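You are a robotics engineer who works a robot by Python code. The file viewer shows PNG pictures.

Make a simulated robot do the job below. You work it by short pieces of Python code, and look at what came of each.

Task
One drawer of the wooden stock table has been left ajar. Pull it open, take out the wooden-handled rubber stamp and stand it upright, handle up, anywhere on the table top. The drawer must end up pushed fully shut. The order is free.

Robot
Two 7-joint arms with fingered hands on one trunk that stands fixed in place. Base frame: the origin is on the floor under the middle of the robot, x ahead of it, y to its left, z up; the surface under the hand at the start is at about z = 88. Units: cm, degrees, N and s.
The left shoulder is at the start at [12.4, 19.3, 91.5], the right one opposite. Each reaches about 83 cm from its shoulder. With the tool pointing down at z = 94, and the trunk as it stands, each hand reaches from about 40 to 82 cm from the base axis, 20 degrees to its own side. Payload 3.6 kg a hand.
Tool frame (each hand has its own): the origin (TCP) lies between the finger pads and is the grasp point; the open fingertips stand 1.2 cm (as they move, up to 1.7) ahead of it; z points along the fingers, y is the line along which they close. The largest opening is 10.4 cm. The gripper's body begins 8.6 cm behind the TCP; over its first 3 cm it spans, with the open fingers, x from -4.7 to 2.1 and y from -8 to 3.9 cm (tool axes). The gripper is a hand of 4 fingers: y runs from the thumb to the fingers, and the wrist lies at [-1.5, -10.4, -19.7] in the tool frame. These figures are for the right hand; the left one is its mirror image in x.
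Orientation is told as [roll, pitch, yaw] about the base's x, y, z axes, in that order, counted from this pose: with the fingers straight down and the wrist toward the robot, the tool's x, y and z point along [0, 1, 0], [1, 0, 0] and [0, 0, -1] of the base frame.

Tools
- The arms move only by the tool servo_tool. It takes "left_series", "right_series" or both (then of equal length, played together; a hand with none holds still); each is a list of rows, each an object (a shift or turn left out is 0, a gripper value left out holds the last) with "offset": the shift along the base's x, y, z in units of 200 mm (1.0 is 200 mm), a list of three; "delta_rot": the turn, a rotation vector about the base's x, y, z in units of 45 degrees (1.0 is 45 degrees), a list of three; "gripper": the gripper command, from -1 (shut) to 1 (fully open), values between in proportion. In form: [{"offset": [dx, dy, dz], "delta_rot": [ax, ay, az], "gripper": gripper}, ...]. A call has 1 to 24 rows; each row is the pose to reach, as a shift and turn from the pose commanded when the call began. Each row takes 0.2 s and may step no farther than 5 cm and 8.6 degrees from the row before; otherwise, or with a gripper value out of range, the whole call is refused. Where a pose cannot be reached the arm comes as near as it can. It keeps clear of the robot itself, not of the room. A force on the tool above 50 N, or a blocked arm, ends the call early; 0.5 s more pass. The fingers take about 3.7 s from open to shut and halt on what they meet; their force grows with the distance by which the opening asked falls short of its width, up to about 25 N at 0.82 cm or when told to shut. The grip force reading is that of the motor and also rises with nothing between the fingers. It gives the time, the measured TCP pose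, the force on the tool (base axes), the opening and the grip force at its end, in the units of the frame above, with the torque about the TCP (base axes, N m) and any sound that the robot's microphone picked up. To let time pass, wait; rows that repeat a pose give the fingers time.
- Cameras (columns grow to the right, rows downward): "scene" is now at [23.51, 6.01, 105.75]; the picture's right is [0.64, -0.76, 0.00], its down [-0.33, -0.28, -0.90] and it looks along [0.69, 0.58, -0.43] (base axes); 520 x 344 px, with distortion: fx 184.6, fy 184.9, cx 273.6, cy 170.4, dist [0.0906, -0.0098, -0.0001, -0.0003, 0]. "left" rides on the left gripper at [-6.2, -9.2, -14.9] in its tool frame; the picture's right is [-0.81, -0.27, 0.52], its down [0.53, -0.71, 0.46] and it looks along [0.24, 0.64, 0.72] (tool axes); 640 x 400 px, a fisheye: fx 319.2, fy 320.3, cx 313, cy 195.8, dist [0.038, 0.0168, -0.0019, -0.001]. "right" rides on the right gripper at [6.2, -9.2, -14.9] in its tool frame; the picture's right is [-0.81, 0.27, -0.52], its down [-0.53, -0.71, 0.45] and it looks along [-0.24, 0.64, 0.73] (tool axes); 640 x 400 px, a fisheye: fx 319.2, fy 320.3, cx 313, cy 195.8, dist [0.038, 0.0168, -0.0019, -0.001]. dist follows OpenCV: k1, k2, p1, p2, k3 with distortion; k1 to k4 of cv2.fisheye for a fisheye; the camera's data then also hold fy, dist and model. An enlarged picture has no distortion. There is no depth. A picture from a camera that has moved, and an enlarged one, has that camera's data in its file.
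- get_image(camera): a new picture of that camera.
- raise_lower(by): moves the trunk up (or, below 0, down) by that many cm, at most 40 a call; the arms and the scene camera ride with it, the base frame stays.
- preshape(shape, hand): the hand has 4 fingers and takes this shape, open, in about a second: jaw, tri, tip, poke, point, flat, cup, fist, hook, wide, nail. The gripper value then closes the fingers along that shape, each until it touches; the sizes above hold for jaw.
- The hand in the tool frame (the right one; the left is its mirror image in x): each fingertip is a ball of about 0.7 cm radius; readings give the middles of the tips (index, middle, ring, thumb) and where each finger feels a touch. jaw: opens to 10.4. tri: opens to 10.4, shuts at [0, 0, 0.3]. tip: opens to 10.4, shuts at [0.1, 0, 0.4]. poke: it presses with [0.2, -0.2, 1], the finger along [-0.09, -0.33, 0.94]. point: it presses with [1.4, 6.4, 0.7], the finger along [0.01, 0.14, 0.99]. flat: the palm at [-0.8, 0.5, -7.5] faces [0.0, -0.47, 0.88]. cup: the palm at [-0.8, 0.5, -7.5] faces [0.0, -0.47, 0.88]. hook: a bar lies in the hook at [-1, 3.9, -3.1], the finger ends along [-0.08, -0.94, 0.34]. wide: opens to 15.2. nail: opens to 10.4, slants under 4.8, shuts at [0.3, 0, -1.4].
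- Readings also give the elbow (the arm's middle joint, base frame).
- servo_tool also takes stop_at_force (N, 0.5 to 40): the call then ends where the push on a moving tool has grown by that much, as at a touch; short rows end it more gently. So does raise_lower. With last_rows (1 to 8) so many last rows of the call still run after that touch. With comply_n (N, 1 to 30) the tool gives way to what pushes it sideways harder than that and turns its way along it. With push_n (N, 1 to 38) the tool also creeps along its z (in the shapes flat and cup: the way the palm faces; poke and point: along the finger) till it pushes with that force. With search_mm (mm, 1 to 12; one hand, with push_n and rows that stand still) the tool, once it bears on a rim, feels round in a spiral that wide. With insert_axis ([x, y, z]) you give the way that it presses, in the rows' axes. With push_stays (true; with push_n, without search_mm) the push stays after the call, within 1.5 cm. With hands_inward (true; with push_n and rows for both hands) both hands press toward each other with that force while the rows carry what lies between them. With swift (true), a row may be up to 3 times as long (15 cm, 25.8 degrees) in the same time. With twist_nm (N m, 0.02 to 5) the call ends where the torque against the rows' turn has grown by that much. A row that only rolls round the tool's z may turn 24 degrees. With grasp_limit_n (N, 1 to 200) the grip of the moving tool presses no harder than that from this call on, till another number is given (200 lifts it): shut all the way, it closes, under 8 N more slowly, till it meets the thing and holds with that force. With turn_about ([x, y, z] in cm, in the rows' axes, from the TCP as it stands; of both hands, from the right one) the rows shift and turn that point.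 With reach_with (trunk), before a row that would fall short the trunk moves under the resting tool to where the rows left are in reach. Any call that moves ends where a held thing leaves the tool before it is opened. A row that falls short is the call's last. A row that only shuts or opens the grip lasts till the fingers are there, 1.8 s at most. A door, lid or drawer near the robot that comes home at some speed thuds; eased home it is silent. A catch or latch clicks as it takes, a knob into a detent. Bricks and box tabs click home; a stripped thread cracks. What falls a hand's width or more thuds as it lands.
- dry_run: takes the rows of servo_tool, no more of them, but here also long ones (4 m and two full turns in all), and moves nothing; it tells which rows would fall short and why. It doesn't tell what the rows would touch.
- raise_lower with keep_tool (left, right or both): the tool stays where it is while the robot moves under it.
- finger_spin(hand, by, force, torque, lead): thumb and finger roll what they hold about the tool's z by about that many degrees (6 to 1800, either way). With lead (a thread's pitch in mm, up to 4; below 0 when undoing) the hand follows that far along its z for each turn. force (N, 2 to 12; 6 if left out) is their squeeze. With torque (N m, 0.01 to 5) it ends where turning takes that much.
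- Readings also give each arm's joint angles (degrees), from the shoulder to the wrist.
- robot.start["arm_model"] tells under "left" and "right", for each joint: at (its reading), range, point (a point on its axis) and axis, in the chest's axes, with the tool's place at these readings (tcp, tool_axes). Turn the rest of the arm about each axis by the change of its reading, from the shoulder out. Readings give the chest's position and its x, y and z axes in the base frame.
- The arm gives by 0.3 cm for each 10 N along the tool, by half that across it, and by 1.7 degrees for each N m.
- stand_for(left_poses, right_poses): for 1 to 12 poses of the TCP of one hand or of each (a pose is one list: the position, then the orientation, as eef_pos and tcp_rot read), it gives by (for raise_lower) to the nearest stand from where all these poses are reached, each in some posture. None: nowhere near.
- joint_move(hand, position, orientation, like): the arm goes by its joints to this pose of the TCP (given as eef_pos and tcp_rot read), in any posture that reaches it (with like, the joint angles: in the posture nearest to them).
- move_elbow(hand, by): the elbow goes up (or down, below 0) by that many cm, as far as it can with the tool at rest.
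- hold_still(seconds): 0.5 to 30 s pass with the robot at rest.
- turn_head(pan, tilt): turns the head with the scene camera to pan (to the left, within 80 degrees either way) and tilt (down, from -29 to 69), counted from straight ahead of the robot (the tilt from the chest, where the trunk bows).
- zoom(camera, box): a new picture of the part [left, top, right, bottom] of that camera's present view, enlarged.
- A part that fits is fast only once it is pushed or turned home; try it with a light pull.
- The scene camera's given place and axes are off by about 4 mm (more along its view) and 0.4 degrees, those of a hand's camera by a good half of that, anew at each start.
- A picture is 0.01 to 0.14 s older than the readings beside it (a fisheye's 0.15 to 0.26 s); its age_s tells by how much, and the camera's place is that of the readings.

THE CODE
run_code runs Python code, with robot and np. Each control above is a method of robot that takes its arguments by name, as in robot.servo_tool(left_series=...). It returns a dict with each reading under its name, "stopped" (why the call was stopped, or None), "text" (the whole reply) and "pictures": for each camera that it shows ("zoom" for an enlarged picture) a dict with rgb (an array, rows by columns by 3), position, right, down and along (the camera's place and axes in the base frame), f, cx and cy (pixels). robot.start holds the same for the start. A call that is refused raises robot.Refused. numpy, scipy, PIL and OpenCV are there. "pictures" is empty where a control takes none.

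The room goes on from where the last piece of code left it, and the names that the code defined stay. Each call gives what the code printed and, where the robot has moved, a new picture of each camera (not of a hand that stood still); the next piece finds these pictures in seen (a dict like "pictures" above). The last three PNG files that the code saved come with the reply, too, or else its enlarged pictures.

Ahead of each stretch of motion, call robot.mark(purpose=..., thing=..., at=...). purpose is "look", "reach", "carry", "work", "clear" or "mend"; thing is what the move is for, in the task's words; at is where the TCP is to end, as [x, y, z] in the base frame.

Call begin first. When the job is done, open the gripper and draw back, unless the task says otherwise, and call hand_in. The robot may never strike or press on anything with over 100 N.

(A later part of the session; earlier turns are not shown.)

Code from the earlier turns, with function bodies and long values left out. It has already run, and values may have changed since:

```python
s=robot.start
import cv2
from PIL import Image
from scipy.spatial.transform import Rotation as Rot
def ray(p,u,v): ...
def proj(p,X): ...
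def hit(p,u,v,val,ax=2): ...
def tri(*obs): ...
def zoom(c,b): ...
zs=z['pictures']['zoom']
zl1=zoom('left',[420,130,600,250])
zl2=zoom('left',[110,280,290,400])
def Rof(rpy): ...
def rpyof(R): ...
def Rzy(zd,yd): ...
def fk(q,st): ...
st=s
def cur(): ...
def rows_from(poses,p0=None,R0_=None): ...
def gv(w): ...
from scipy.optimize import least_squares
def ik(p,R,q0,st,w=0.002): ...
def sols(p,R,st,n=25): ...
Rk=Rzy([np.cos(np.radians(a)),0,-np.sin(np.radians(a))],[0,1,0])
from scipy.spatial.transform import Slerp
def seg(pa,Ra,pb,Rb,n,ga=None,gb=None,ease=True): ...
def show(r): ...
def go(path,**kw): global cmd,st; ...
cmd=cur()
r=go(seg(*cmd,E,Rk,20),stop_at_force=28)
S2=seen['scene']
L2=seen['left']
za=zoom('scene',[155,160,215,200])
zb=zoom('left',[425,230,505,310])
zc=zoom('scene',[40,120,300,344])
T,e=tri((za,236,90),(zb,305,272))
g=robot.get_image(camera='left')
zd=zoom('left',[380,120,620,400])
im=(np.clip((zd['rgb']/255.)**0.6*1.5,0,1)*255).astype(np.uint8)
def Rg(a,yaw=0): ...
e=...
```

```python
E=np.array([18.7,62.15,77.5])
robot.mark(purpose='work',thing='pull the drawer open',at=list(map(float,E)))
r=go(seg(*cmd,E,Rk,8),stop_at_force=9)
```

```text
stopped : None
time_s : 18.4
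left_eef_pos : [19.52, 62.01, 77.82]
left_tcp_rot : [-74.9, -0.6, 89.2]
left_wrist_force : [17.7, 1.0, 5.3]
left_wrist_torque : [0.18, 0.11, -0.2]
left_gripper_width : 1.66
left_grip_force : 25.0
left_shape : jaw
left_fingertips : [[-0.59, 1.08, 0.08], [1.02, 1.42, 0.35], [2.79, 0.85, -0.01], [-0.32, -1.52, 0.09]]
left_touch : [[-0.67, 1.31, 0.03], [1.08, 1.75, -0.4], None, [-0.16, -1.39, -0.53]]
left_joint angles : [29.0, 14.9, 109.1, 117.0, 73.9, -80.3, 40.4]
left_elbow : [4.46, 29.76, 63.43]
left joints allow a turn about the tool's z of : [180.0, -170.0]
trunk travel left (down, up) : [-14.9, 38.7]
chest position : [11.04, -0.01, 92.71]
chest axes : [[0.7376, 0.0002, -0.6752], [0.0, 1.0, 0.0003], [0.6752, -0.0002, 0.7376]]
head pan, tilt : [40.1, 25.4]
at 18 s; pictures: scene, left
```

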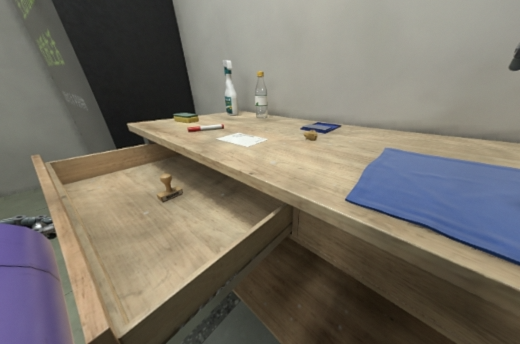

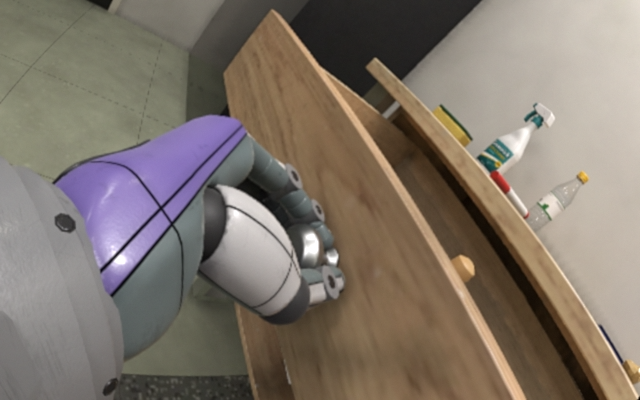

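```python
S3=seen['scene'];L3=seen['left']
za3=zoom('scene',[138,167,198,207])
robot.mark(purpose='clear',thing='knob of the drawer',at=[15.5,62.15,78.5])
A=np.array([19.1,62.15,77.6]);B=np.array([15.5,62.15,78.5])
r=go([(A,Rk,gv(5.5))]+seg(A,Rk,B,Rk,3))
if r['stopped'] is None and r['left_gripper_width']>5:
    robot.mark(purpose='reach',thing='wooden-handled rubber stamp',at=[41.3,63.1,78.6])
    r=robot.raise_lower(by=22);st={**st,**r};print(r['text']);cmd=cur()
```

```text
stopped : None
time_s : 19.7
left_eef_pos : [15.52, 62.09, 78.52]
left_tcp_rot : [-75.0, -0.2, 89.9]
left_wrist_force : [-0.2, -0.5, 1.1]
left_wrist_torque : [0.0, 0.01, -0.01]
left_gripper_width : 5.17
left_grip_force : 0.1
left_shape : jaw
left_fingertips : [[-0.58, 3.38, 0.43], [1.08, 3.49, 0.39], [2.78, 3.39, 0.0], [0.02, -3.49, 0.31]]
left_joint angles : [25.0, 15.5, 114.8, 114.4, 78.5, -82.5, 39.6]
left_elbow : [2.11, 30.38, 63.8]
left joints allow a turn about the tool's z of : [170.0, -170.0]
trunk travel left (down, up) : [-14.9, 38.7]
chest position : [10.92, -0.08, 92.83]
chest axes : [[0.7386, 0.0, -0.6741], [0.0, 1.0, 0.0], [0.6741, 0.0, 0.7386]]
head pan, tilt : [40.1, 25.4]
time_s: 22.9
left_eef_pos: [15.57, 62.13, 100.5]
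left_tcp_rot: [-74.9, -0.1, 89.9]
left_wrist_force: [-0.4, 1.1, -0.5]
left_wrist_torque: [0.03, 0.0, -0.02]
left_gripper_width: 5.31
left_grip_force: 0.0
left_shape: jaw
left_fingertips: [[-0.58, 3.38, 0.43], [1.12, 3.42, 0.37], [2.81, 3.47, -0.04], [-0.05, -3.58, 0.26]]
left_joint angles: [-2.3, 10.8, 99.0, 118.6, 81.1, -59.4, 48.3]
left_elbow: [-9.1, 27.66, 88.49]
right_eef_pos: [58.16, 1.58, 128.68]
right_tcp_rot: [-0.1, 0.2, 0.1]
right_wrist_force: [-0.5, 0.4, 0.8]
right_wrist_torque: [0.01, -0.02, 0.0]
right_gripper_width: 10.37
right_grip_force: 0.1
right_shape: jaw
right_fingertips: [[0.63, 5.77, 0.3], [-1.1, 5.92, 0.36], [-2.91, 5.9, -0.05], [-0.06, -5.9, 0.2]]
right_joint angles: [155.8, 3.8, -77.1, 51.1, -99.3, 99.1, -133.7]
right_elbow: [32.9, -18.25, 132.01]
trunk travel left (down, up): [-36.9, 16.7]
chest position: [5.89, 0.01, 114.59]
chest axes: [[0.8618, -0.0002, -0.5073], [0.0, 1.0, -0.0003], [0.5073, 0.0002, 0.8618]]
head pan, tilt: [40.1, 25.4]
at 23 s; pictures: scene, right, left, 032_zoom.png
```

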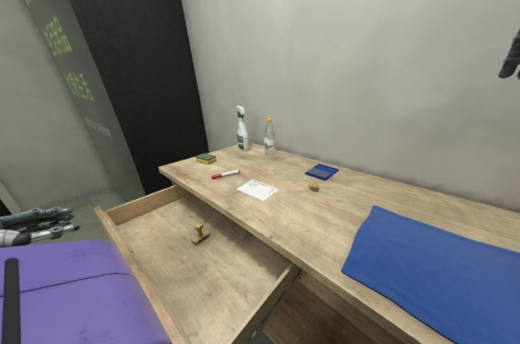

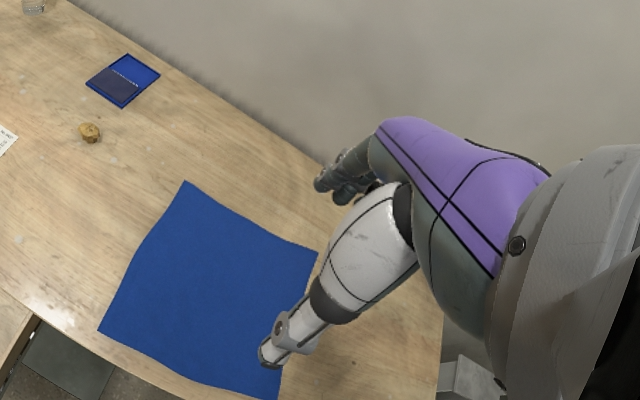

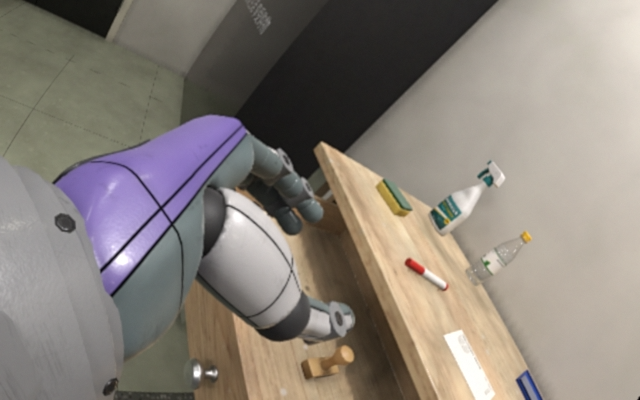

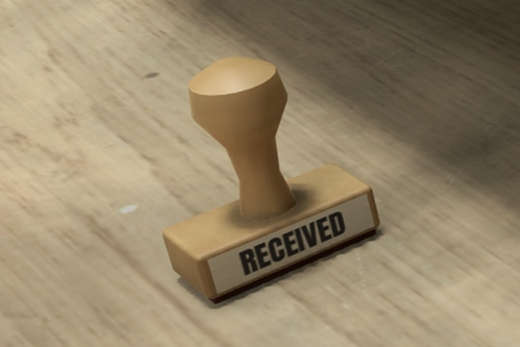

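```python
S4=seen['scene'];L4=seen['left'];R4=seen['right']
za4=zoom('scene',[170,214,230,254])
zb4=zoom('left',[290,322,368,400])
zc4=zoom('scene',[150,130,330,250])
```

```text
at 23 s; pictures: 036_zoom.png, 037_zoom.png, 038_zoom.png
```

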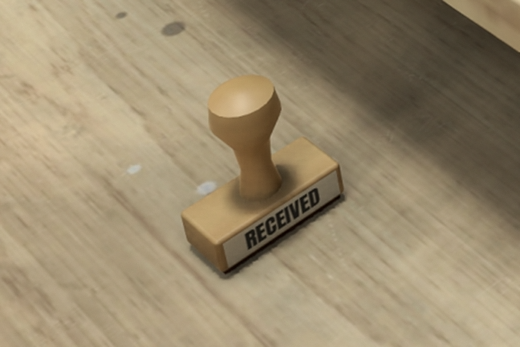

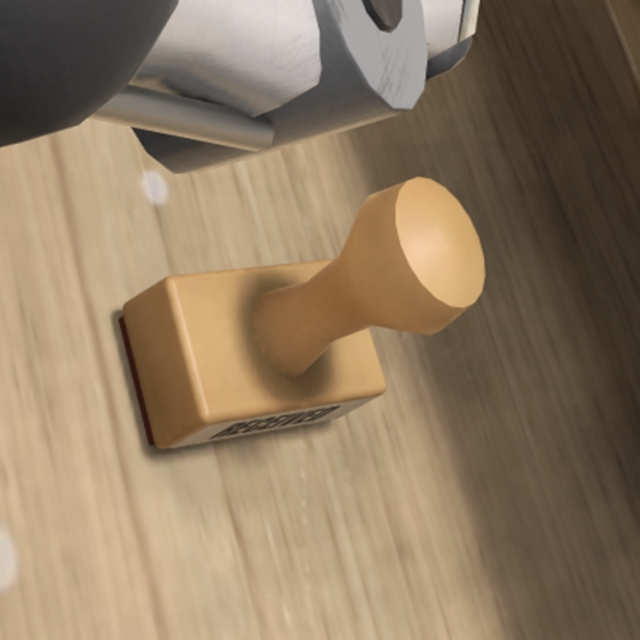

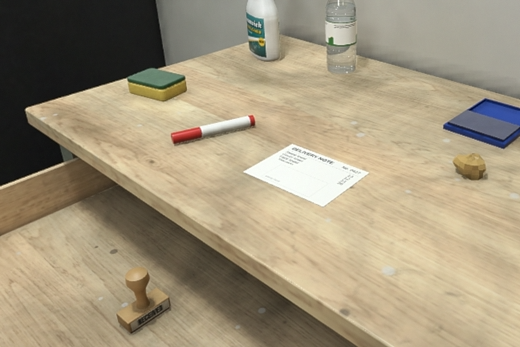

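```python
print('rim centre',tri((za3,233,80),(za4,241,96),(zb4,438,243)))
print('base top near-left',tri((za3,200,260),(za4,217,243),(zb4,207,418)))
print('base top far-left',tri((za3,163,232),(za4,181,214),(zb4,168,278)))
print('base top near-right',tri((za3,371,187),(za4,339,166),(zb4,385,391)))
print('base bottom near-left',tri((za3,216,305),(za4,225,275),(zb4,150,444)))
print('floor spot',tri((za3,128,209),(za4,134,169)),hit(zb4,155,187,72.4),hit(za4,207,189,72.4))
print('paper',[hit(zc4,*uv,88) for uv in [(244,172),(292,144),(369,173),(323,206)]])
print('paper corners',tri((zc4,244,172),(L4,444,336),(zs,246,79)),tri((zc4,292,144),(L4,461,330),(zs,291,67)))
print('marker',hit(zc4,172,139,88.8),hit(zc4,255,120,88.8))
print('spot',tri((zc4,389,271),(zl1,49,222),(zs,362,130)),tri((zc4,344,311),(zl1,132,307)))
G=np.array([41.3,63.1,78.3])
for a,yw in ((45,0),(55,0),(50,15)):
    R_=Rg(a,yw)
    path=seg(*cmd,G-R_[:,2]*10,R_,10)+seg(G-R_[:,2]*10,R_,G,R_,3)+seg(G,R_,G+[0,0,19],R_,4)+seg(G+[0,0,19],R_,[55,64,94.2],R_,4)
    q=np.array(st['left_joint angles']);print(a,yw)
    for i,P in enumerate(path):
        q,e=ik(P[0],P[1],q,st,w=0.01)
        if i in (4,9,12,16,20): print(P[0],q.round(),round(e,2),fk(q,st)[2][3],fk(q,st)[2][5])
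    print(robot.dry_run(left_series=rows_from(path))['text'])
```

```text
rim centre (array([41.39, 63.12, 79.89]), [0.06, 0.1, 0.16])
base top near-left (array([38.46, 61.67, 74.61]), [0.09, 0.13, 0.22])
base top far-left (array([38.34, 64.49, 74.6 ]), [0.06, 0.18, 0.23])
base top near-right (array([44.47, 61.73, 74.61]), [0.04, 0.19, 0.17])
base bottom near-left (array([38.55, 61.8 , 72.61]), [0.07, 0.17, 0.23])
floor spot (array([38.9 , 70.51, 72.83]), [0.0, 0.0]) [41.18 67.45 72.4 ] [40.63 67.16 72.4 ]
paper [array([58.59, 61.14, 88.  ]), array([68.98, 62.01, 88.  ]), array([69.96, 47.25, 88.  ]), array([59.7 , 46.69, 88.  ])]
paper corners (array([58.89, 61.43, 87.97]), [0.19, 0.18, 0.07]) (array([69.32, 62.31, 87.87]), [0.11, 0.12, 0.06])
marker [56.94 76.55 88.8 ] [69.93 71.87 88.8 ]
spot (array([55.9 , 33.38, 87.42]), [0.17, 0.05, 0.13]) (array([48.16, 33.11, 87.44]), [0.04, 0.04])
45 0
[24.9  62.62 92.94] [  3.  15.  80. 120.  53. -59.  56.] 0.0 [-5.45 30.28 87.3 ] [  7.05  52.18 101.51]
[34.23 63.1  85.37] [ 14.  22.  60. 112.  26. -64.  62.] 0.0 [ 0.99 33.51 86.45] [19.21 52.65 98.26]
[41.3 63.1 78.3] [ 24.  21.  49.  97.  16. -52.  63.] 0.0 [ 6.43 32.47 85.17] [26.28 52.65 91.2 ]
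[41.3 63.1 97.3] [ 31.  38.  53. 112.  22. -84.  69.] 0.0 [ 9.47 40.11 90.24] [ 26.29  52.65 110.19]
[55.  64.  94.2] [ 52.  40.  28.  87.  10. -71.  75.] 0.0 [18.37 40.37 93.05] [ 39.98  53.55 107.09]
every row is in reach
left fingertips at the last pose, as now bent (base frame): [[55.7, 67.4, 94.4], [54.5, 67.4, 93.2], [53.0, 67.5, 92.3], [55.2, 60.4, 94.1]]
55 0
[25.57 62.62 93.5 ] [  1.  19.  79. 122.  49. -64.  61.] 0.0 [-5.87 32.19 88.4 ] [  8.54  52.18 103.59]
[35.56 63.1  86.49] [ 11.  33.  53. 112.  23. -74.  71.] 0.0 [ 1.09 38.28 89.52] [ 23.01  52.65 101.8 ]
[41.3 63.1 78.3] [ 20.  31.  40.  97.  13. -61.  73.] 0.0 [ 5.27 36.78 87.69] [28.75 52.65 93.61]
[41.3 63.1 97.3] [ 27.  48.  47. 109.  24. -90.  74.] 0.0 [ 8.4  43.76 94.03] [ 28.75  52.65 112.6 ]
[55.  64.  94.2] [ 55.  50.  15.  82.  14. -78.  79.] 0.01 [18.36 43.56 96.94] [ 42.45  53.55 109.5 ]
every row is in reach
left fingertips at the last pose, as now bent (base frame): [[55.7, 67.4, 94.3], [54.3, 67.4, 93.3], [52.7, 67.5, 92.7], [55.1, 60.4, 94.0]]
50 15
[25.33 61.78 93.23] [  6.  14.  77. 127.  39. -66.  67.] 0.01 [-3.86 29.57 86.29] [  9.36  49.35 102.78]
[35.09 61.44 85.96] [ 21.  21.  51. 119.   2. -79.  78.] 0.0 [ 4.9  32.41 85.25] [ 24.43  47.76 100.11]
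[41.3 63.1 78.3] [ 29.  20.  42.  99.  -7. -64.  83.] 0.0 [ 9.   31.76 84.86] [30.64 49.43 92.46]
[41.3 63.1 97.3] [ 40.  36.  43. 113.   1. -96.  76.] 0.0 [13.89 39.17 90.19] [ 30.64  49.43 111.45]
[55.  64.  94.2] [ 61.  36.  22.  84.  -9. -82.  85.] 0.0 [22.39 38.45 93.68] [ 44.34  50.33 108.35]
every row is in reach
left fingertips at the last pose, as now bent (base frame): [[54.8, 67.5, 94.3], [53.5, 67.1, 93.3], [52.0, 66.8, 92.5], [56.1, 60.6, 94.0]]
at 23 s; pictures: scene
```

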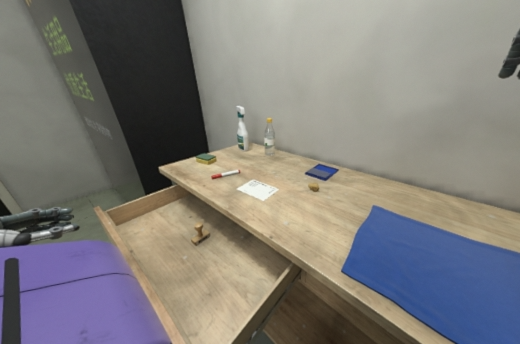

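```python
def bez(ctrl,Ra,Rb,n,ga=None,gb=None,rot_end=1.0,rot_start=0.0):
    ctrl=np.array(ctrl,float);ts=np.linspace(0,1,400)
    from math import comb
    m=len(ctrl)-1
    C=sum(comb(m,i)*((1-ts)**(m-i)*ts**i)[:,None]*ctrl[i] for i in range(m+1))
    L=np.r_[0,np.cumsum(np.linalg.norm(np.diff(C,axis=0),axis=1))];L/=L[-1]
    sl=Slerp([0,1],Rot.from_matrix([Ra,Rb]));out=[]
    for i in range(1,n+1):
        t=i/n;u=0.5*t+0.5*t*t*(3-2*t)
        out.append((np.array([np.interp(u,L,C[:,k]) for k in range(3)]),sl(float(np.clip((u-rot_start)/(rot_end-rot_start),0,1))).as_matrix(),None if gb is None else ga+(gb-ga)*t))
    return out
Rs=Rg(70);G=np.array([41.65,63.1,78.8])
PreS=G+np.array([-1.5,0,7.0])
path=bez([cmd[0],[36,63,98],PreS],cmd[1],Rs,14,gv(5.5),gv(6.2))
PL=np.array([56.5,66.3,94.2])
full=path+seg(PreS,Rs,G,Rs,2)+seg(G,Rs,G+[0,0,19],Rs,3)+seg(G+[0,0,19],Rs,PL,Rs,3)
q=np.array(st['left_joint angles'])
for i,P in enumerate(full):
    q,e=ik(P[0],P[1],q,st,w=0.01)
    if i in (4,9,13,15,18,21): print(P[0],q.round(),round(e,2),fk(q,st)[2][3],fk(q,st)[2][5])
d=robot.dry_run(left_series=rows_from(full))['text'];print(d)
if d.startswith('every row'):
    robot.mark(purpose='reach',thing='wooden-handled rubber stamp',at=list(map(float,G)))
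    r=go(path)
```

```text
[25.17 62.53 98.52] [ -3.  24.  84. 124.  53. -67.  67.] 0.0 [-7.08 34.48 90.45] [  7.77  52.1  107.97]
[36.4  62.98 92.03] [  2.  46.  55. 114.  30. -79.  82.] 0.0 [-0.23 43.49 95.3 ] [ 24.31  52.53 107.7 ]
[40.15 63.1  85.8 ] [ 10.  57.  34. 102.  26. -81.  87.] 0.0 [ 4.35 46.28 98.02] [ 31.99  52.65 103.83]
[41.65 63.1  78.8 ] [ 15.  53.  23.  93.  20. -72.  90.] 0.0 [ 5.59 44.98 95.77] [33.49 52.65 96.83]
[41.65 63.1  97.8 ] [ 19.  67.  38. 102.  35. -95.  83.] 0.0 [  7.84  48.77 102.99] [ 33.49  52.65 115.83]
[56.5 66.3 94.2] [ 79.  55. -11.  61.  18. -81.  74.] 0.02 [ 23.09  44.61 103.56] [ 48.32  55.84 112.22]
every row is in reach
left fingertips at the last pose, as now bent (base frame): [[57.2, 69.7, 94.1], [55.6, 69.7, 93.5], [53.8, 69.8, 93.3], [56.6, 62.7, 94.0]]
stopped : None
time_s : 26.2
left_eef_pos : [40.12, 62.94, 86.0]
left_tcp_rot : [-20.3, -0.3, 90.3]
left_wrist_force : [0.9, 0.4, 0.7]
left_wrist_torque : [0.01, -0.01, -0.03]
left_gripper_width : 6.1
left_grip_force : 0.1
left_shape : jaw
left_fingertips : [[-0.58, 3.82, 0.34], [1.07, 3.79, 0.44], [2.8, 3.88, 0.01], [-0.01, -3.93, 0.36]]
left_joint angles : [7.8, 58.1, 34.5, 102.3, 27.1, -80.6, 89.3]
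left_elbow : [3.84, 47.02, 98.79]
left joints allow a turn about the tool's z of : [60.0, -130.0]
trunk travel left (down, up) : [-36.9, 16.7]
chest position : [5.91, -0.02, 114.55]
chest axes : [[0.8615, 0.0, -0.5077], [0.0, 1.0, 0.0], [0.5077, 0.0, 0.8615]]
head pan, tilt : [40.1, 25.4]
at 26 s; pictures: scene, left
```

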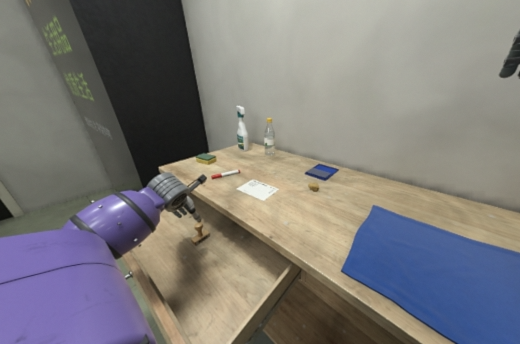

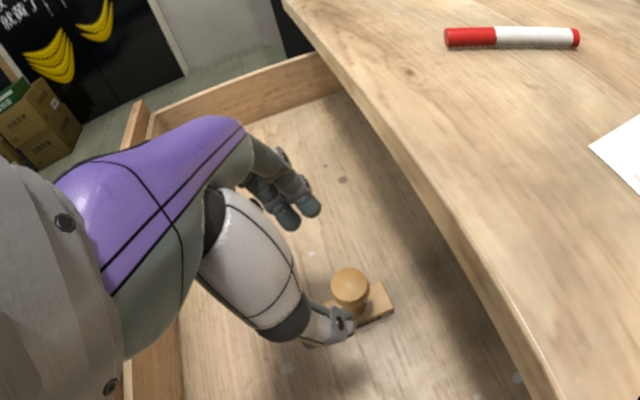

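```python
L5=seen['left']
zb5=zoom('left',[310,250,400,340])
th=np.linspace(0,2*np.pi,24)
im=zb5['rgb'].copy()
for uv in proj(zb5,np.c_[41.39+1.35*np.cos(th),63.12+1.35*np.sin(th),np.full(24,79.89)]): cv2.circle(im,tuple(int(v) for v in uv),2,(255,0,0),-1)
Image.fromarray(im).save('o.png')
print(tri((zc4,244,172),(L4,444,336),(L5,588,146)))
```

```text
(array([58.91, 61.53, 88.04]), [0.29, 0.09, 0.23])
at 26 s; pictures: o.png
```

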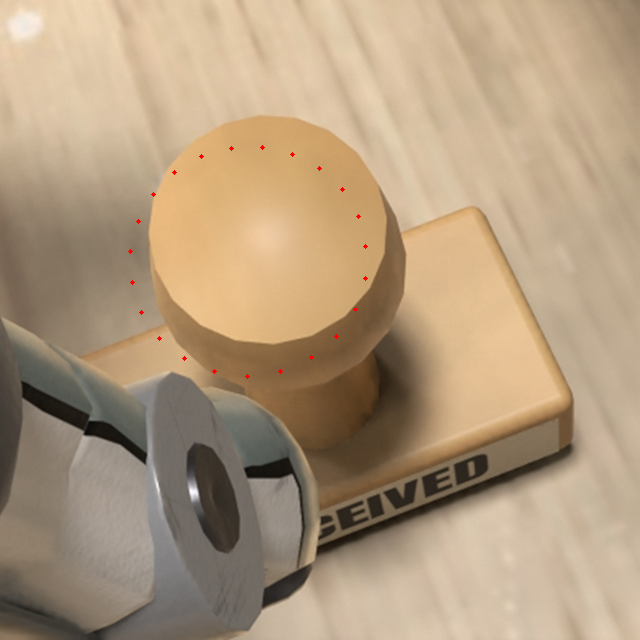

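```python
print(hit(zb5,267,230,79.9), tri((zb5,267,230),(zb4,438,243)), tri((zb5,267,230),(zb4,438,243),(za3,233,80),(za4,241,96)))
zf=zoom('left',[250,170,390,360])
im=zf['rgb'].copy()
p_,R_=cur()
for f_ in st['left_fingertips']:
    X=p_+R_@np.array(f_);uv=proj(zf,X)[0];rr=0.7*zf['f']/((X-zf['position'])@zf['along'])
    cv2.circle(im,tuple(int(v) for v in uv),int(rr),(255,0,0),1)
Image.fromarray(im).save('o.png')
print(R_.T@(zf['position']-p_), R_.T@(L5['position']-p_))
zg=zoom('scene',[160,195,235,250])
im=zg['rgb'].copy()
for f_ in st['left_fingertips']:
    X=p_+R_@np.array(f_);uv=proj(zg,X)[0];rr=0.7*zg['f']/((X-zg['position'])@zg['along'])
    cv2.circle(im,tuple(int(v) for v in uv),int(rr),(255,0,0),1)
Image.fromarray(im).save('o2.png')
```

```text
[41.71 63.34 79.9 ] (array([41.71, 63.29, 79.85]), [0.06, 0.06]) (array([41.55, 63.29, 79.77]), [0.19, 0.15, 0.15, 0.18])
[ -6.29  -9.04 -14.77] [ -6.29  -9.04 -14.77]
at 26 s; pictures: o.png, o2.png
```

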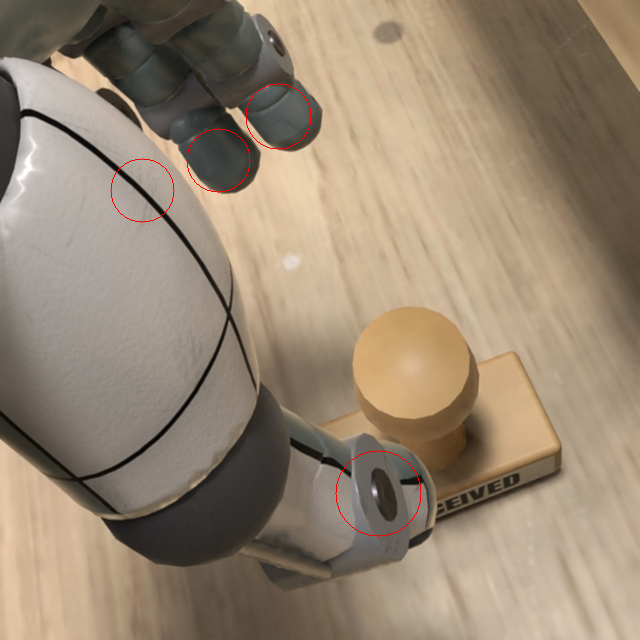

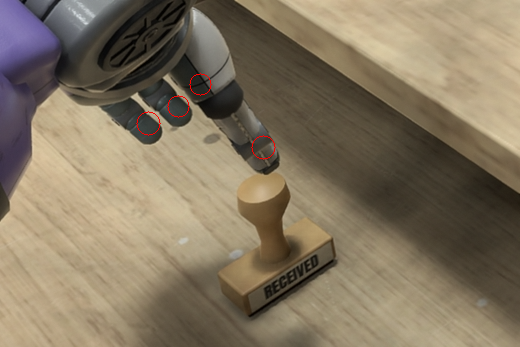

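```python
G=np.array([41.85,63.3,78.6])
path=bez([cmd[0],G+[-0.2,0,3.5],G],Rs,Rs,6,gv(6.2),gv(5.2))+[(G,Rs,-1),(G,Rs,-1)]
r=go(path,grasp_limit_n=10)
zg6=zoom('scene',[160,195,235,250])
```

```text
stopped : None
time_s : 30.0
left_eef_pos : [41.84, 63.26, 78.81]
left_tcp_rot : [-20.2, -0.2, 90.2]
left_wrist_force : [-0.1, -1.0, -0.4]
left_mean force : [0.19, 0.08, -0.1]
left_wrist_torque : [-0.02, 0.02, -0.01]
left_gripper_width : 0.51
left_grip_force : 0.0
left_shape : jaw
left_fingertips : [[-0.54, 0.74, 0.22], [1.12, 0.52, 0.36], [2.77, 0.54, 0.12], [0.01, -0.83, 0.08]]
left_joint angles : [14.7, 55.3, 21.4, 92.8, 21.3, -71.1, 92.3]
left_elbow : [5.63, 45.58, 96.53]
left joints allow a turn about the tool's z of : [60.0, -100.0]
trunk travel left (down, up) : [-36.9, 16.7]
chest position : [5.9, -0.02, 114.57]
chest axes : [[0.8616, 0.0, -0.5076], [0.0, 1.0, 0.0], [0.5076, 0.0, 0.8616]]
head pan, tilt : [40.1, 25.4]
at 30 s; pictures: scene, left, 050_zoom.png
```

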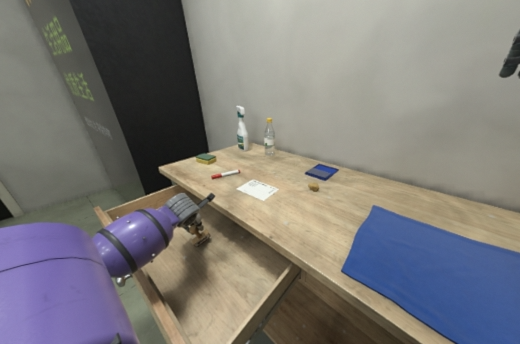

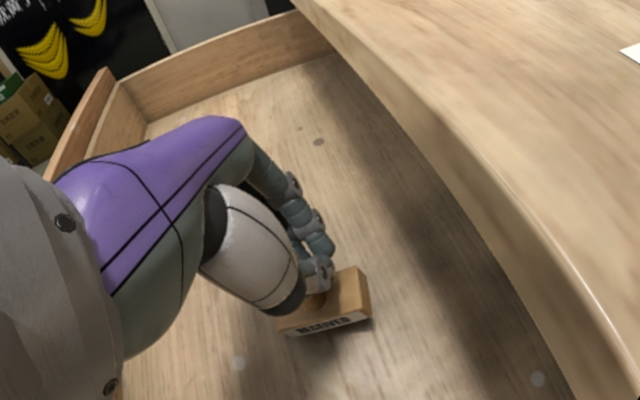

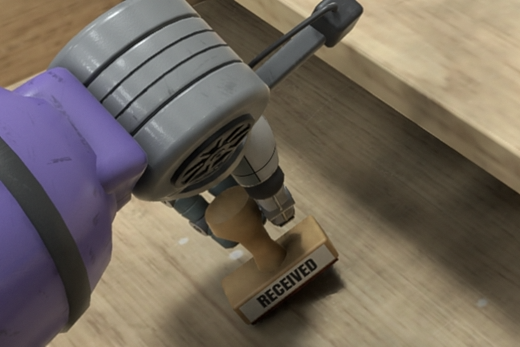

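```python
zg6=zoom('scene',[175,212,229,252])
zb6=zoom('left',[250,190,400,350])
g=robot.get_image(camera='left')
```

```text
at 30 s; pictures: 052_zoom.png, 053_zoom.png
```

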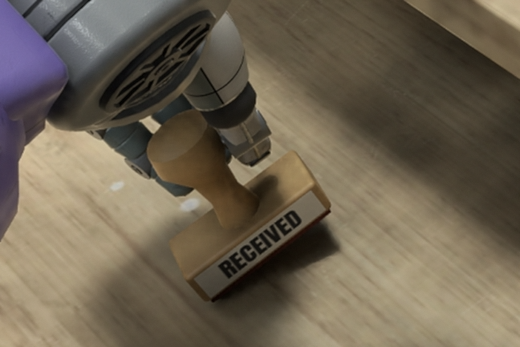

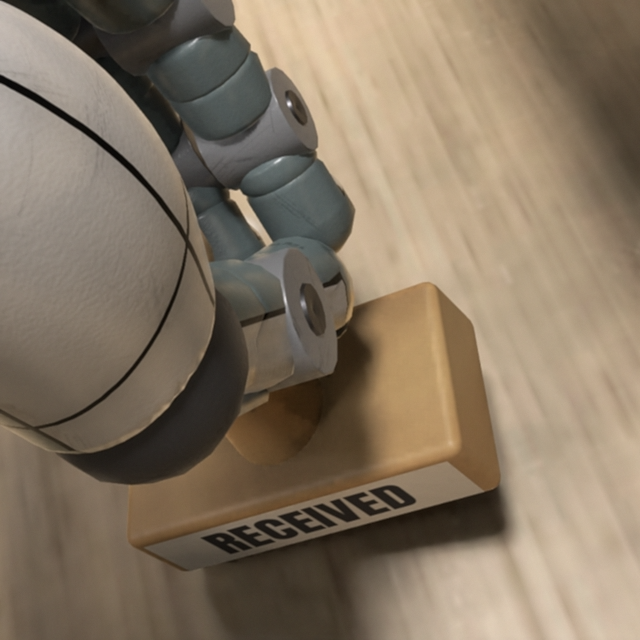

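```python
# stamp model (origin at bottom centre)
hx,hy,hz=3.03,1.42,2.15
def fit(obs,x0):
    def f(x):
        R=Rot.from_euler('xyz',x[3:],degrees=True).as_matrix();o=[]
        for p,m,uv in obs:
            X=R@np.array(m)+x[:3];dist=(X-p['position'])@p['along']
            o+=list((proj(p,X)[0]-uv)/p['f']*dist)
        return o
    r=least_squares(f,x0);return r.x,np.abs(r.fun).max()
ob_h=[(zb6,[hx,-hy,hz],(455,452)),(zb6,[hx,hy,hz],(433,283)),(zb6,[-hx,-hy,hz],(129,543)),(zb6,[-hx,-hy,0.35],(187,570)),(zb6,[hx,-hy,0.35],(499,486)),(zb6,[hx,hy,0.35],(472,322))]
ob_s=[(zg6,[hx,-hy,hz],(316,185)),(zg6,[hx,hy,hz],(292,150)),(zg6,[-hx,-hy,hz],(188,278)),(zg6,[-hx,hy,hz],(169,241)),(zg6,[-hx,-hy,0.35],(207,300)),(zg6,[hx,-hy,0.35],(331,206)),(zg6,[0,0,7.45],(177,136))]
for ob in (ob_h,ob_s,ob_h+ob_s):
    x,e=fit(ob,[41.6,63.2,73,0,-15,0]);print(x,e)
    R=Rot.from_euler('xyz',x[3:],degrees=True).as_matrix();p_,R_=cur()
    H=R@[0,0,6.45]+x[:3];print(' head',H,R_.T@(H-p_),'corners',[(R@[a*hx,b*hy,0]+x[:3]).round(2) for a in(-1,1) for b in (-1,1)])
print([p_+R_@np.array(f_) for f_ in st['left_fingertips']])
```

```text
[ 41.58  61.88  73.88  -2.53 -18.83 -11.43] 0.07100581975872731
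 head [39.6  62.57 79.98] [ 1.7  -0.67 -1.88] corners [array([38.47, 61.07, 72.96]), array([39.07, 63.84, 72.84]), array([44.09, 59.93, 74.92]), array([44.69, 62.7 , 74.8 ])]
[ 41.35  61.75  73.24  -2.99 -18.69 -12.32] 0.13162955383812341
 head [39.4  62.52 79.34] [ 2.11 -0.73 -1.34] corners [array([38.22, 60.98, 72.33]), array([38.87, 63.74, 72.19]), array([43.82, 59.75, 74.28]), array([44.48, 62.52, 74.14])]
[ 41.51  62.23  72.83  -3.07 -17.91 -10.91] 0.19684547832043506
 head [39.63 62.94 78.96] [ 2.02 -0.31 -0.91] corners [array([38.38, 61.38, 71.97]), array([38.97, 64.16, 71.83]), array([44.05, 60.29, 73.84]), array([44.63, 63.07, 73.69])]
[array([42.42, 64.  , 78.79]), array([40.91, 63.78, 78.09]), array([39.28, 63.79, 77.74]), array([41.86, 62.43, 78.73])]
at 30 s; pictures: none, as the robot has not moved
```

```python
L6=g['pictures']['left'];p_,R_=cur()
zt=zoom('left',[160,100,380,340])
def up(p,box,k):
    return Image.fromarray(p['rgb'][box[1]:box[3],box[0]:box[2]]).resize(((box[2]-box[0])*k,(box[3]-box[1])*k),Image.BICUBIC)
up(zc,[0,110,150,200],6).save('c1.png')
X,e=tri((L6,283,296),(zg6,230,106));print('thumb black ring',R_.T@(X-p_),e)
X,e=tri((L6,252,245),(zg6,215,50));print('thumb white link',R_.T@(X-p_),e)
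# side view at the knob: aperture outline in the tool plane x=-0.6
pk=np.array([24.66,61.94,77.83]);Rk_=Rof([-75.2,-0.8,89.3])
im=np.array(up(zc,[0,110,150,200],6))
for zz in range(0,-10,-2):
    for yy in range(-6,7,2):
        uv=(proj(zc,pk+Rk_@np.array([-0.6,yy,zz]))[0]-[0,110]+0.5)*6
        cv2.circle(im,tuple(int(v) for v in uv),3,(255,0,0) if yy else (0,255,0),-1)
Image.fromarray(im).save('c2.png')
Image.fromarray(zt['rgb']).save('c3.png')
```

```text
thumb black ring [ 0.13 -3.34 -4.16] [0.02, 0.02]
thumb white link [-0.8  -2.55 -6.66] [0.31, 0.31]
at 30 s; pictures: c1.png, c2.png, c3.png
```

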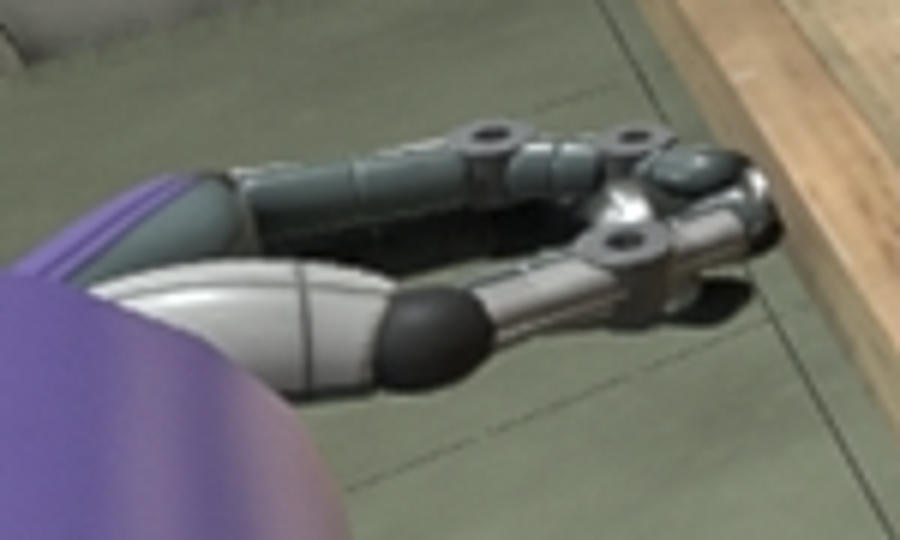

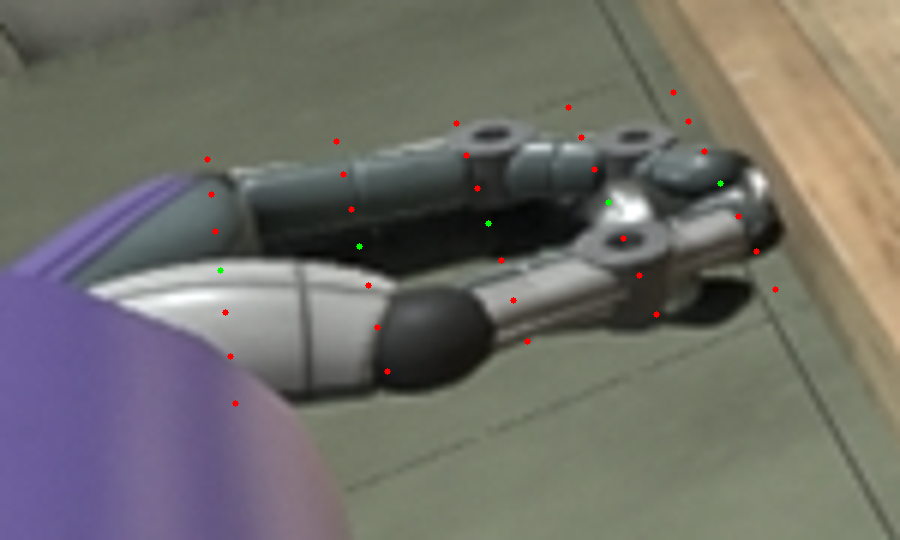

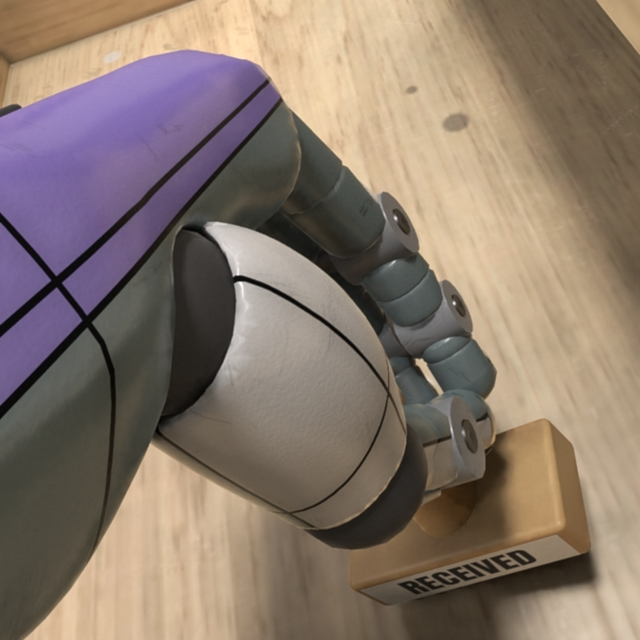

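```python
M=G+np.array([2.6,0.1,0.2])
robot.mark(purpose='mend',thing='let the leaning rubber stamp settle upright',at=list(map(float,M)))
r=go(seg(*cmd,M,Rs,6))
zg7=zoom('scene',[175,212,229,252])
zb7=zoom('left',[200,190,380,370])
```

```text
stopped : None
time_s : 31.6
left_eef_pos : [44.43, 63.46, 78.82]
left_tcp_rot : [-20.2, -0.2, 90.2]
left_wrist_force : [0.1, -0.3, 0.0]
left_wrist_torque : [0.02, 0.02, -0.01]
left_gripper_width : 0.01
left_grip_force : 6.6
left_shape : jaw
left_fingertips : [[-0.51, 0.43, 0.39], [1.11, 0.11, 0.27], [2.74, 0.3, 0.05], [-0.05, -0.57, 0.16]]
left_joint angles : [22.8, 57.0, 14.0, 87.9, 21.3, -70.8, 92.9]
left_elbow : [8.13, 46.03, 97.15]
left joints allow a turn about the tool's z of : [60.0, -90.0]
trunk travel left (down, up) : [-36.9, 16.7]
chest position : [5.9, -0.02, 114.6]
chest axes : [[0.8618, 0.0, -0.5073], [0.0, 1.0, 0.0], [0.5073, 0.0, 0.8618]]
head pan, tilt : [40.1, 25.4]
at 32 s; pictures: scene, left, 057_zoom.png, 058_zoom.png
```

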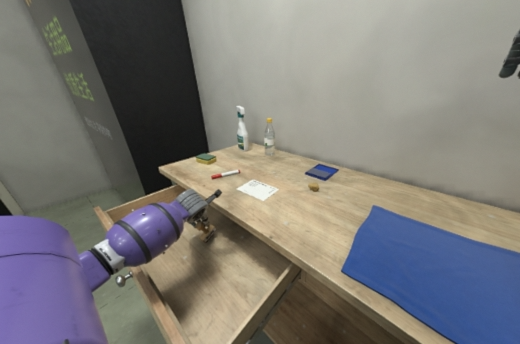

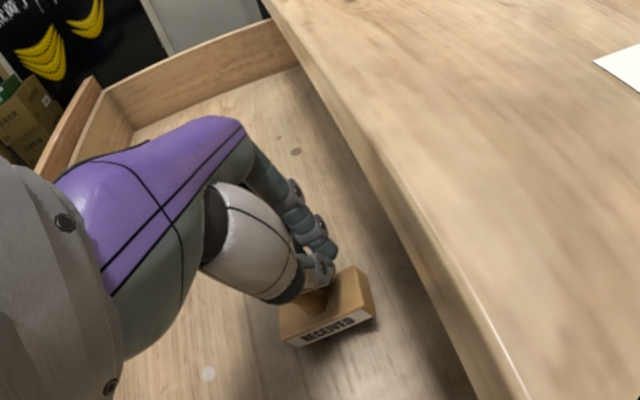

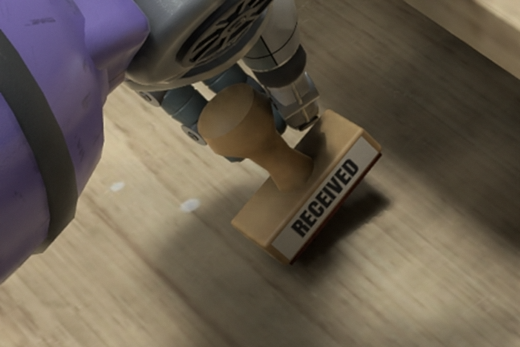

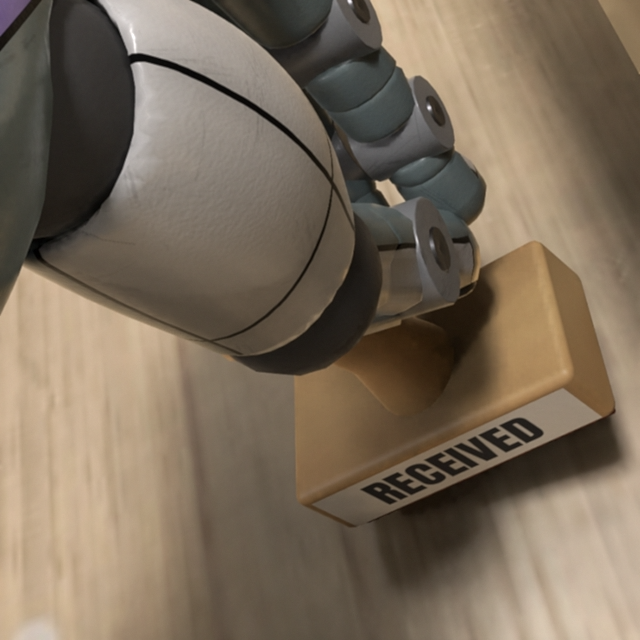

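```python
print(r['text'])
ob_h=[(zb7,[hx,-hy,hz],(568,377)),(zb7,[hx,hy,hz],(537,241)),(zb7,[-hx,-hy,hz],(297,501)),(zb7,[-hx,-hy,0.35],(354,525)),(zb7,[hx,-hy,0.35],(614,409)),(zb7,[hx,hy,0.35],(580,278))]
ob_s=[(zg7,[hx,-hy,hz],(363,131)),(zg7,[hx,hy,hz],(327,108)),(zg7,[-hx,-hy,hz],(268,247)),(zg7,[-hx,hy,hz],(231,222)),(zg7,[-hx,-hy,0.35],(288,263)),(zg7,[hx,-hy,0.35],(381,149)),(zg7,[0,0,7.45],(226,110))]
def rep(ob,x0):
    x,e=fit(ob,x0);print(x,e)
    R=Rot.from_euler('xyz',x[3:],degrees=True).as_matrix();p_,R_=cur()
    H=R@[0,0,6.45]+x[:3];print(' head',H,R_.T@(H-p_),'corners',[(R@[a*hx,b*hy,0]+x[:3]).round(2) for a in(-1,1) for b in (-1,1)])
    print(' com',R@[0,0,2.5]+x[:3])
    for f_ in st['left_fingertips']:
        v=R.T@(p_+R_@np.array(f_)-x[:3]);print('  tip in stamp',v,np.hypot(*v[:2]).round(2))
    return x
for ob in (ob_h,ob_s,ob_h+ob_s): rep(ob,[44,62,74,0,-20,0])
print([p_+R_@np.array(f_) for p_,R_ in [cur()] for f_ in st['left_fingertips']])
zg8=zoom('scene',[185,215,227,247])
```

```text
time_s: 31.6
left_eef_pos: [44.43, 63.46, 78.82]
left_tcp_rot: [-20.2, -0.2, 90.2]
left_wrist_force: [0.1, -0.3, 0.0]
left_wrist_torque: [0.02, 0.02, -0.01]
left_gripper_width: 0.01
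left_grip_force: 6.6
left_shape: jaw
left_fingertips: [[-0.51, 0.43, 0.39], [1.11, 0.11, 0.27], [2.74, 0.3, 0.05], [-0.05, -0.57, 0.16]]
left_joint angles: [22.8, 57.0, 14.0, 87.9, 21.3, -70.8, 92.9]
left_elbow: [8.13, 46.03, 97.15]
right_eef_pos: [58.14, 1.62, 128.71]
right_tcp_rot: [-0.1, 0.2, 0.1]
right_wrist_force: [-0.4, -0.4, -0.2]
right_wrist_torque: [0.01, 0.01, 0.04]
right_gripper_width: 10.37
right_grip_force: 0.1
right_shape: jaw
right_fingertips: [[0.63, 5.77, 0.3], [-1.1, 5.92, 0.36], [-2.91, 5.9, -0.05], [-0.06, -5.9, 0.2]]
right_joint angles: [155.8, 4.0, -77.1, 51.4, -99.3, 99.1, -133.6]
right_elbow: [32.88, -18.95, 132.32]
left joints allow a turn about the tool's z of: [60.0, -90.0]
trunk travel left (down, up): [-36.9, 16.7]
chest position: [5.9, -0.02, 114.6]
chest axes: [[0.8618, 0.0, -0.5073], [0.0, 1.0, 0.0], [0.5073, 0.0, 0.8618]]
head pan, tilt: [40.1, 25.4]
[ 44.26  61.4   74.16  -8.89 -22.45  -4.06] 0.05648031218569119
 head [41.9  62.57 80.05] [ 1.95 -0.88 -2.03] corners [array([41.28, 60.21, 73.21]), array([41.65, 62.99, 72.8 ]), array([46.87, 59.81, 75.52]), array([47.23, 62.6 , 75.12])]
 com [43.34 61.85 76.45]
  tip in stamp [2.27 1.91 4.24] 2.96
  tip in stamp [0.68 1.45 4.35] 1.6
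  tip in stamp [-0.95  1.48  4.64] 1.76
  tip in stamp [1.89 0.85 4.3 ] 2.07
[ 44.28  61.6   73.62  -8.07 -23.96   4.6 ] 0.1004492190942759
 head [41.62 62.29 79.46] [ 2.42 -1.16 -1.57] corners [array([41.55, 59.97, 72.57]), array([41.49, 62.78, 72.21]), array([47.07, 60.41, 75.03]), array([47.01, 63.23, 74.67])]
 com [43.25 61.86 75.88]
  tip in stamp [2.9  1.62 4.47] 3.32
  tip in stamp [1.27 1.39 4.67] 1.88
  tip in stamp [-0.32  1.66  5.03] 1.69
  tip in stamp [2.38 0.63 4.62] 2.46
[ 44.32  61.52  73.64  -8.9  -25.03  -1.02] 0.36005286863027924
 head [41.64 62.56 79.41] [ 2.41 -0.89 -1.52] corners [array([41.46, 60.16, 72.56]), array([41.69, 62.97, 72.16]), array([46.95, 60.07, 75.12]), array([47.18, 62.87, 74.72])]
 com [43.28 61.92 75.88]
  tip in stamp [2.73 1.7  4.55] 3.22
  tip in stamp [1.13 1.32 4.75] 1.74
  tip in stamp [-0.48  1.42  5.13] 1.5
  tip in stamp [2.31 0.67 4.65] 2.4
[array([45.04, 63.89, 78.63]), array([43.48, 63.57, 78.18]), array([41.87, 63.75, 77.83]), array([44.53, 62.89, 78.69])]
at 32 s; pictures: 060_zoom.png
```

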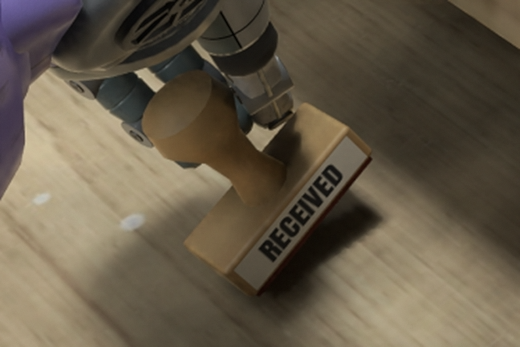

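```python
R78=Rg(78)
M2=np.array([41.2,63.4,78.4])
robot.mark(purpose='mend',thing='set the rubber stamp back on its base',at=[41.2,61.9,78.4])
path=bez([cmd[0],[42.3,63.4,79.5],M2],Rs,R78,7)
r=go(path)
zg9=zoom('scene',[175,212,229,252])
zb9=zoom('left',[200,190,380,370])
```

```text
stopped : stopped in row 3 (left hand): the held thing left the tool; the commanded pose is now the measured one
time_s : 32.6
left_eef_pos : [43.29, 63.34, 79.06]
left_tcp_rot : [-17.5, 0.0, 90.2]
left_wrist_force : [-0.1, -1.1, 0.4]
left_wrist_torque : [0.0, 0.05, -0.01]
left_gripper_width : 0.01
left_grip_force : 4.9
left_shape : jaw
left_fingertips : [[-0.51, 0.43, 0.39], [1.06, 0.18, 0.29], [2.71, 0.21, -0.12], [-0.01, -0.33, 0.23]]
left_joint angles : [21.2, 58.0, 15.1, 89.2, 22.7, -73.6, 91.8]
left_elbow : [7.88, 46.15, 97.52]
left joints allow a turn about the tool's z of : [60.0, -90.0]
trunk travel left (down, up) : [-36.9, 16.7]
chest position : [5.9, -0.02, 114.6]
chest axes : [[0.8618, 0.0, -0.5073], [0.0, 1.0, 0.0], [0.5073, 0.0, 0.8618]]
head pan, tilt : [40.1, 25.4]
stopped in row 3 (left hand) : the held thing left the tool; the commanded pose is now the measured one
at 33 s; pictures: scene, left, 062_zoom.png, 063_zoom.png
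```

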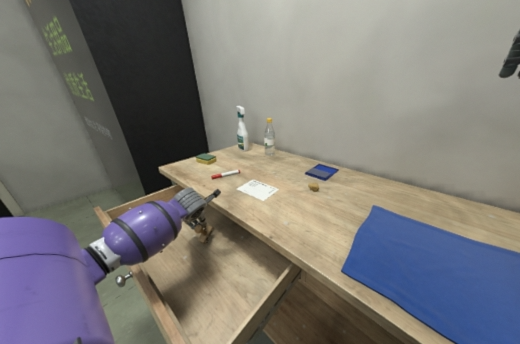

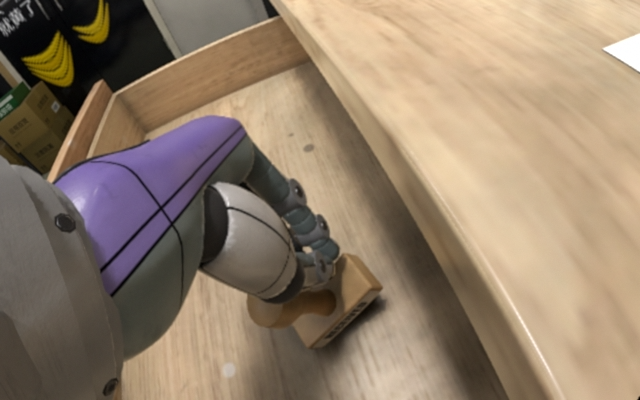

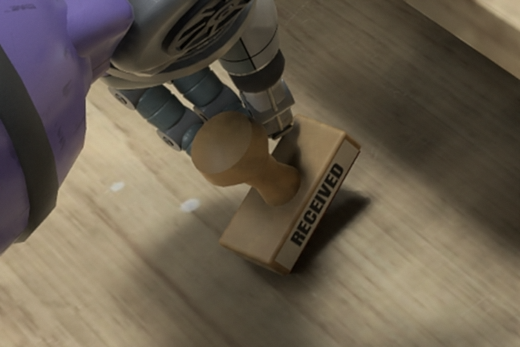

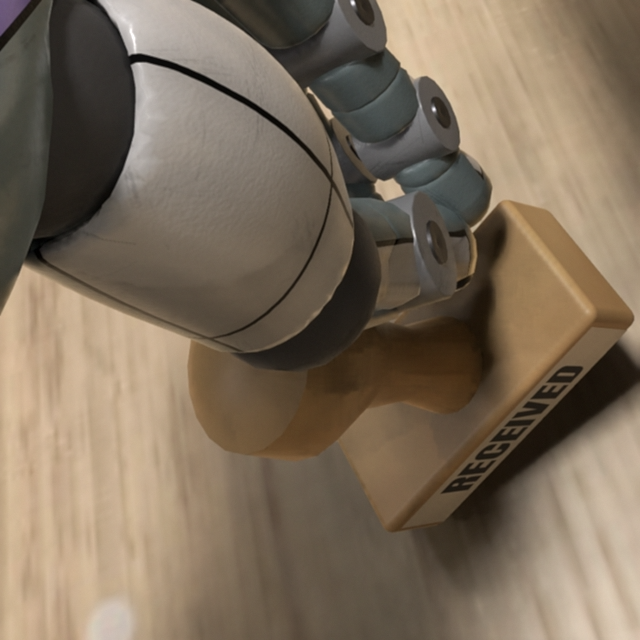

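```python
ob_h=[(zb9,[hx,-hy,hz],(592,316)),(zb9,[hx,hy,hz],(504,200)),(zb9,[-hx,-hy,hz],(389,532)),(zb9,[-hx,-hy,0.35],(446,522)),(zb9,[hx,-hy,0.35],(633,323)),(zb9,[hx,hy,0.35],(549,211))]
ob_s=[(zg9,[hx,-hy,hz],(346,133)),(zg9,[hx,hy,hz],(298,116)),(zg9,[-hx,-hy,hz],(273,263)),(zg9,[-hx,hy,hz],(219,242)),(zg9,[-hx,-hy,0.35],(288,275)),(zg9,[hx,-hy,0.35],(361,148)),(zg9,[0,0,7.45],(222,143))]
for ob in (ob_h,ob_s,ob_h+ob_s): rep(ob,[44,62,74,0,-30,10])
zg10=zoom('scene',[175,212,229,252])
zb10=zoom('left',[220,210,400,370])
```

```text
[ 43.62  62.    74.07  -0.3  -29.49  14.77] 0.08138047722856785
 head [40.54 61.23 79.69] [ 2.44 -2.1  -1.43] corners [array([41.43, 59.96, 72.59]), array([40.71, 62.71, 72.58]), array([46.53, 61.3 , 75.57]), array([45.82, 64.05, 75.56])]
 com [42.43 61.7  76.25]
  tip in stamp [2.97 1.62 3.81] 3.38
  tip in stamp [1.44 1.76 4.24] 2.27
  tip in stamp [-0.04  2.21  4.96] 2.21
  tip in stamp [2.36 1.02 4.15] 2.57
[ 43.71  62.16  73.42   0.04 -28.54  15.22] 0.13791488306247127
 head [40.74 61.35 79.09] [ 2.43 -1.99 -0.8 ] corners [array([41.51, 60.09, 71.98]), array([40.77, 62.83, 71.98]), array([46.65, 61.49, 74.87]), array([45.9 , 64.23, 74.87])]
 com [42.56 61.84 75.62]
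  tip in stamp [3.12 1.51 4.47] 3.46
  tip in stamp [1.58 1.67 4.88] 2.3
  tip in stamp [0.1  2.14 5.56] 2.14
  tip in stamp [2.5  0.91 4.81] 2.66
[ 43.62  62.16  73.52   0.5  -28.27  15.65] 0.18798335104253594
 head [40.69 61.28 79.2 ] [ 2.44 -2.05 -0.91] corners [array([41.44, 60.08, 72.07]), array([40.66, 62.81, 72.09]), array([46.58, 61.52, 74.94]), array([45.8 , 64.25, 74.96])]
 com [42.48 61.82 75.72]
  tip in stamp [3.14 1.52 4.35] 3.48
  tip in stamp [1.6  1.68 4.74] 2.33
  tip in stamp [0.12 2.17 5.42] 2.17
  tip in stamp [2.51 0.93 4.69] 2.68
at 33 s; pictures: 065_zoom.png, 066_zoom.png
```

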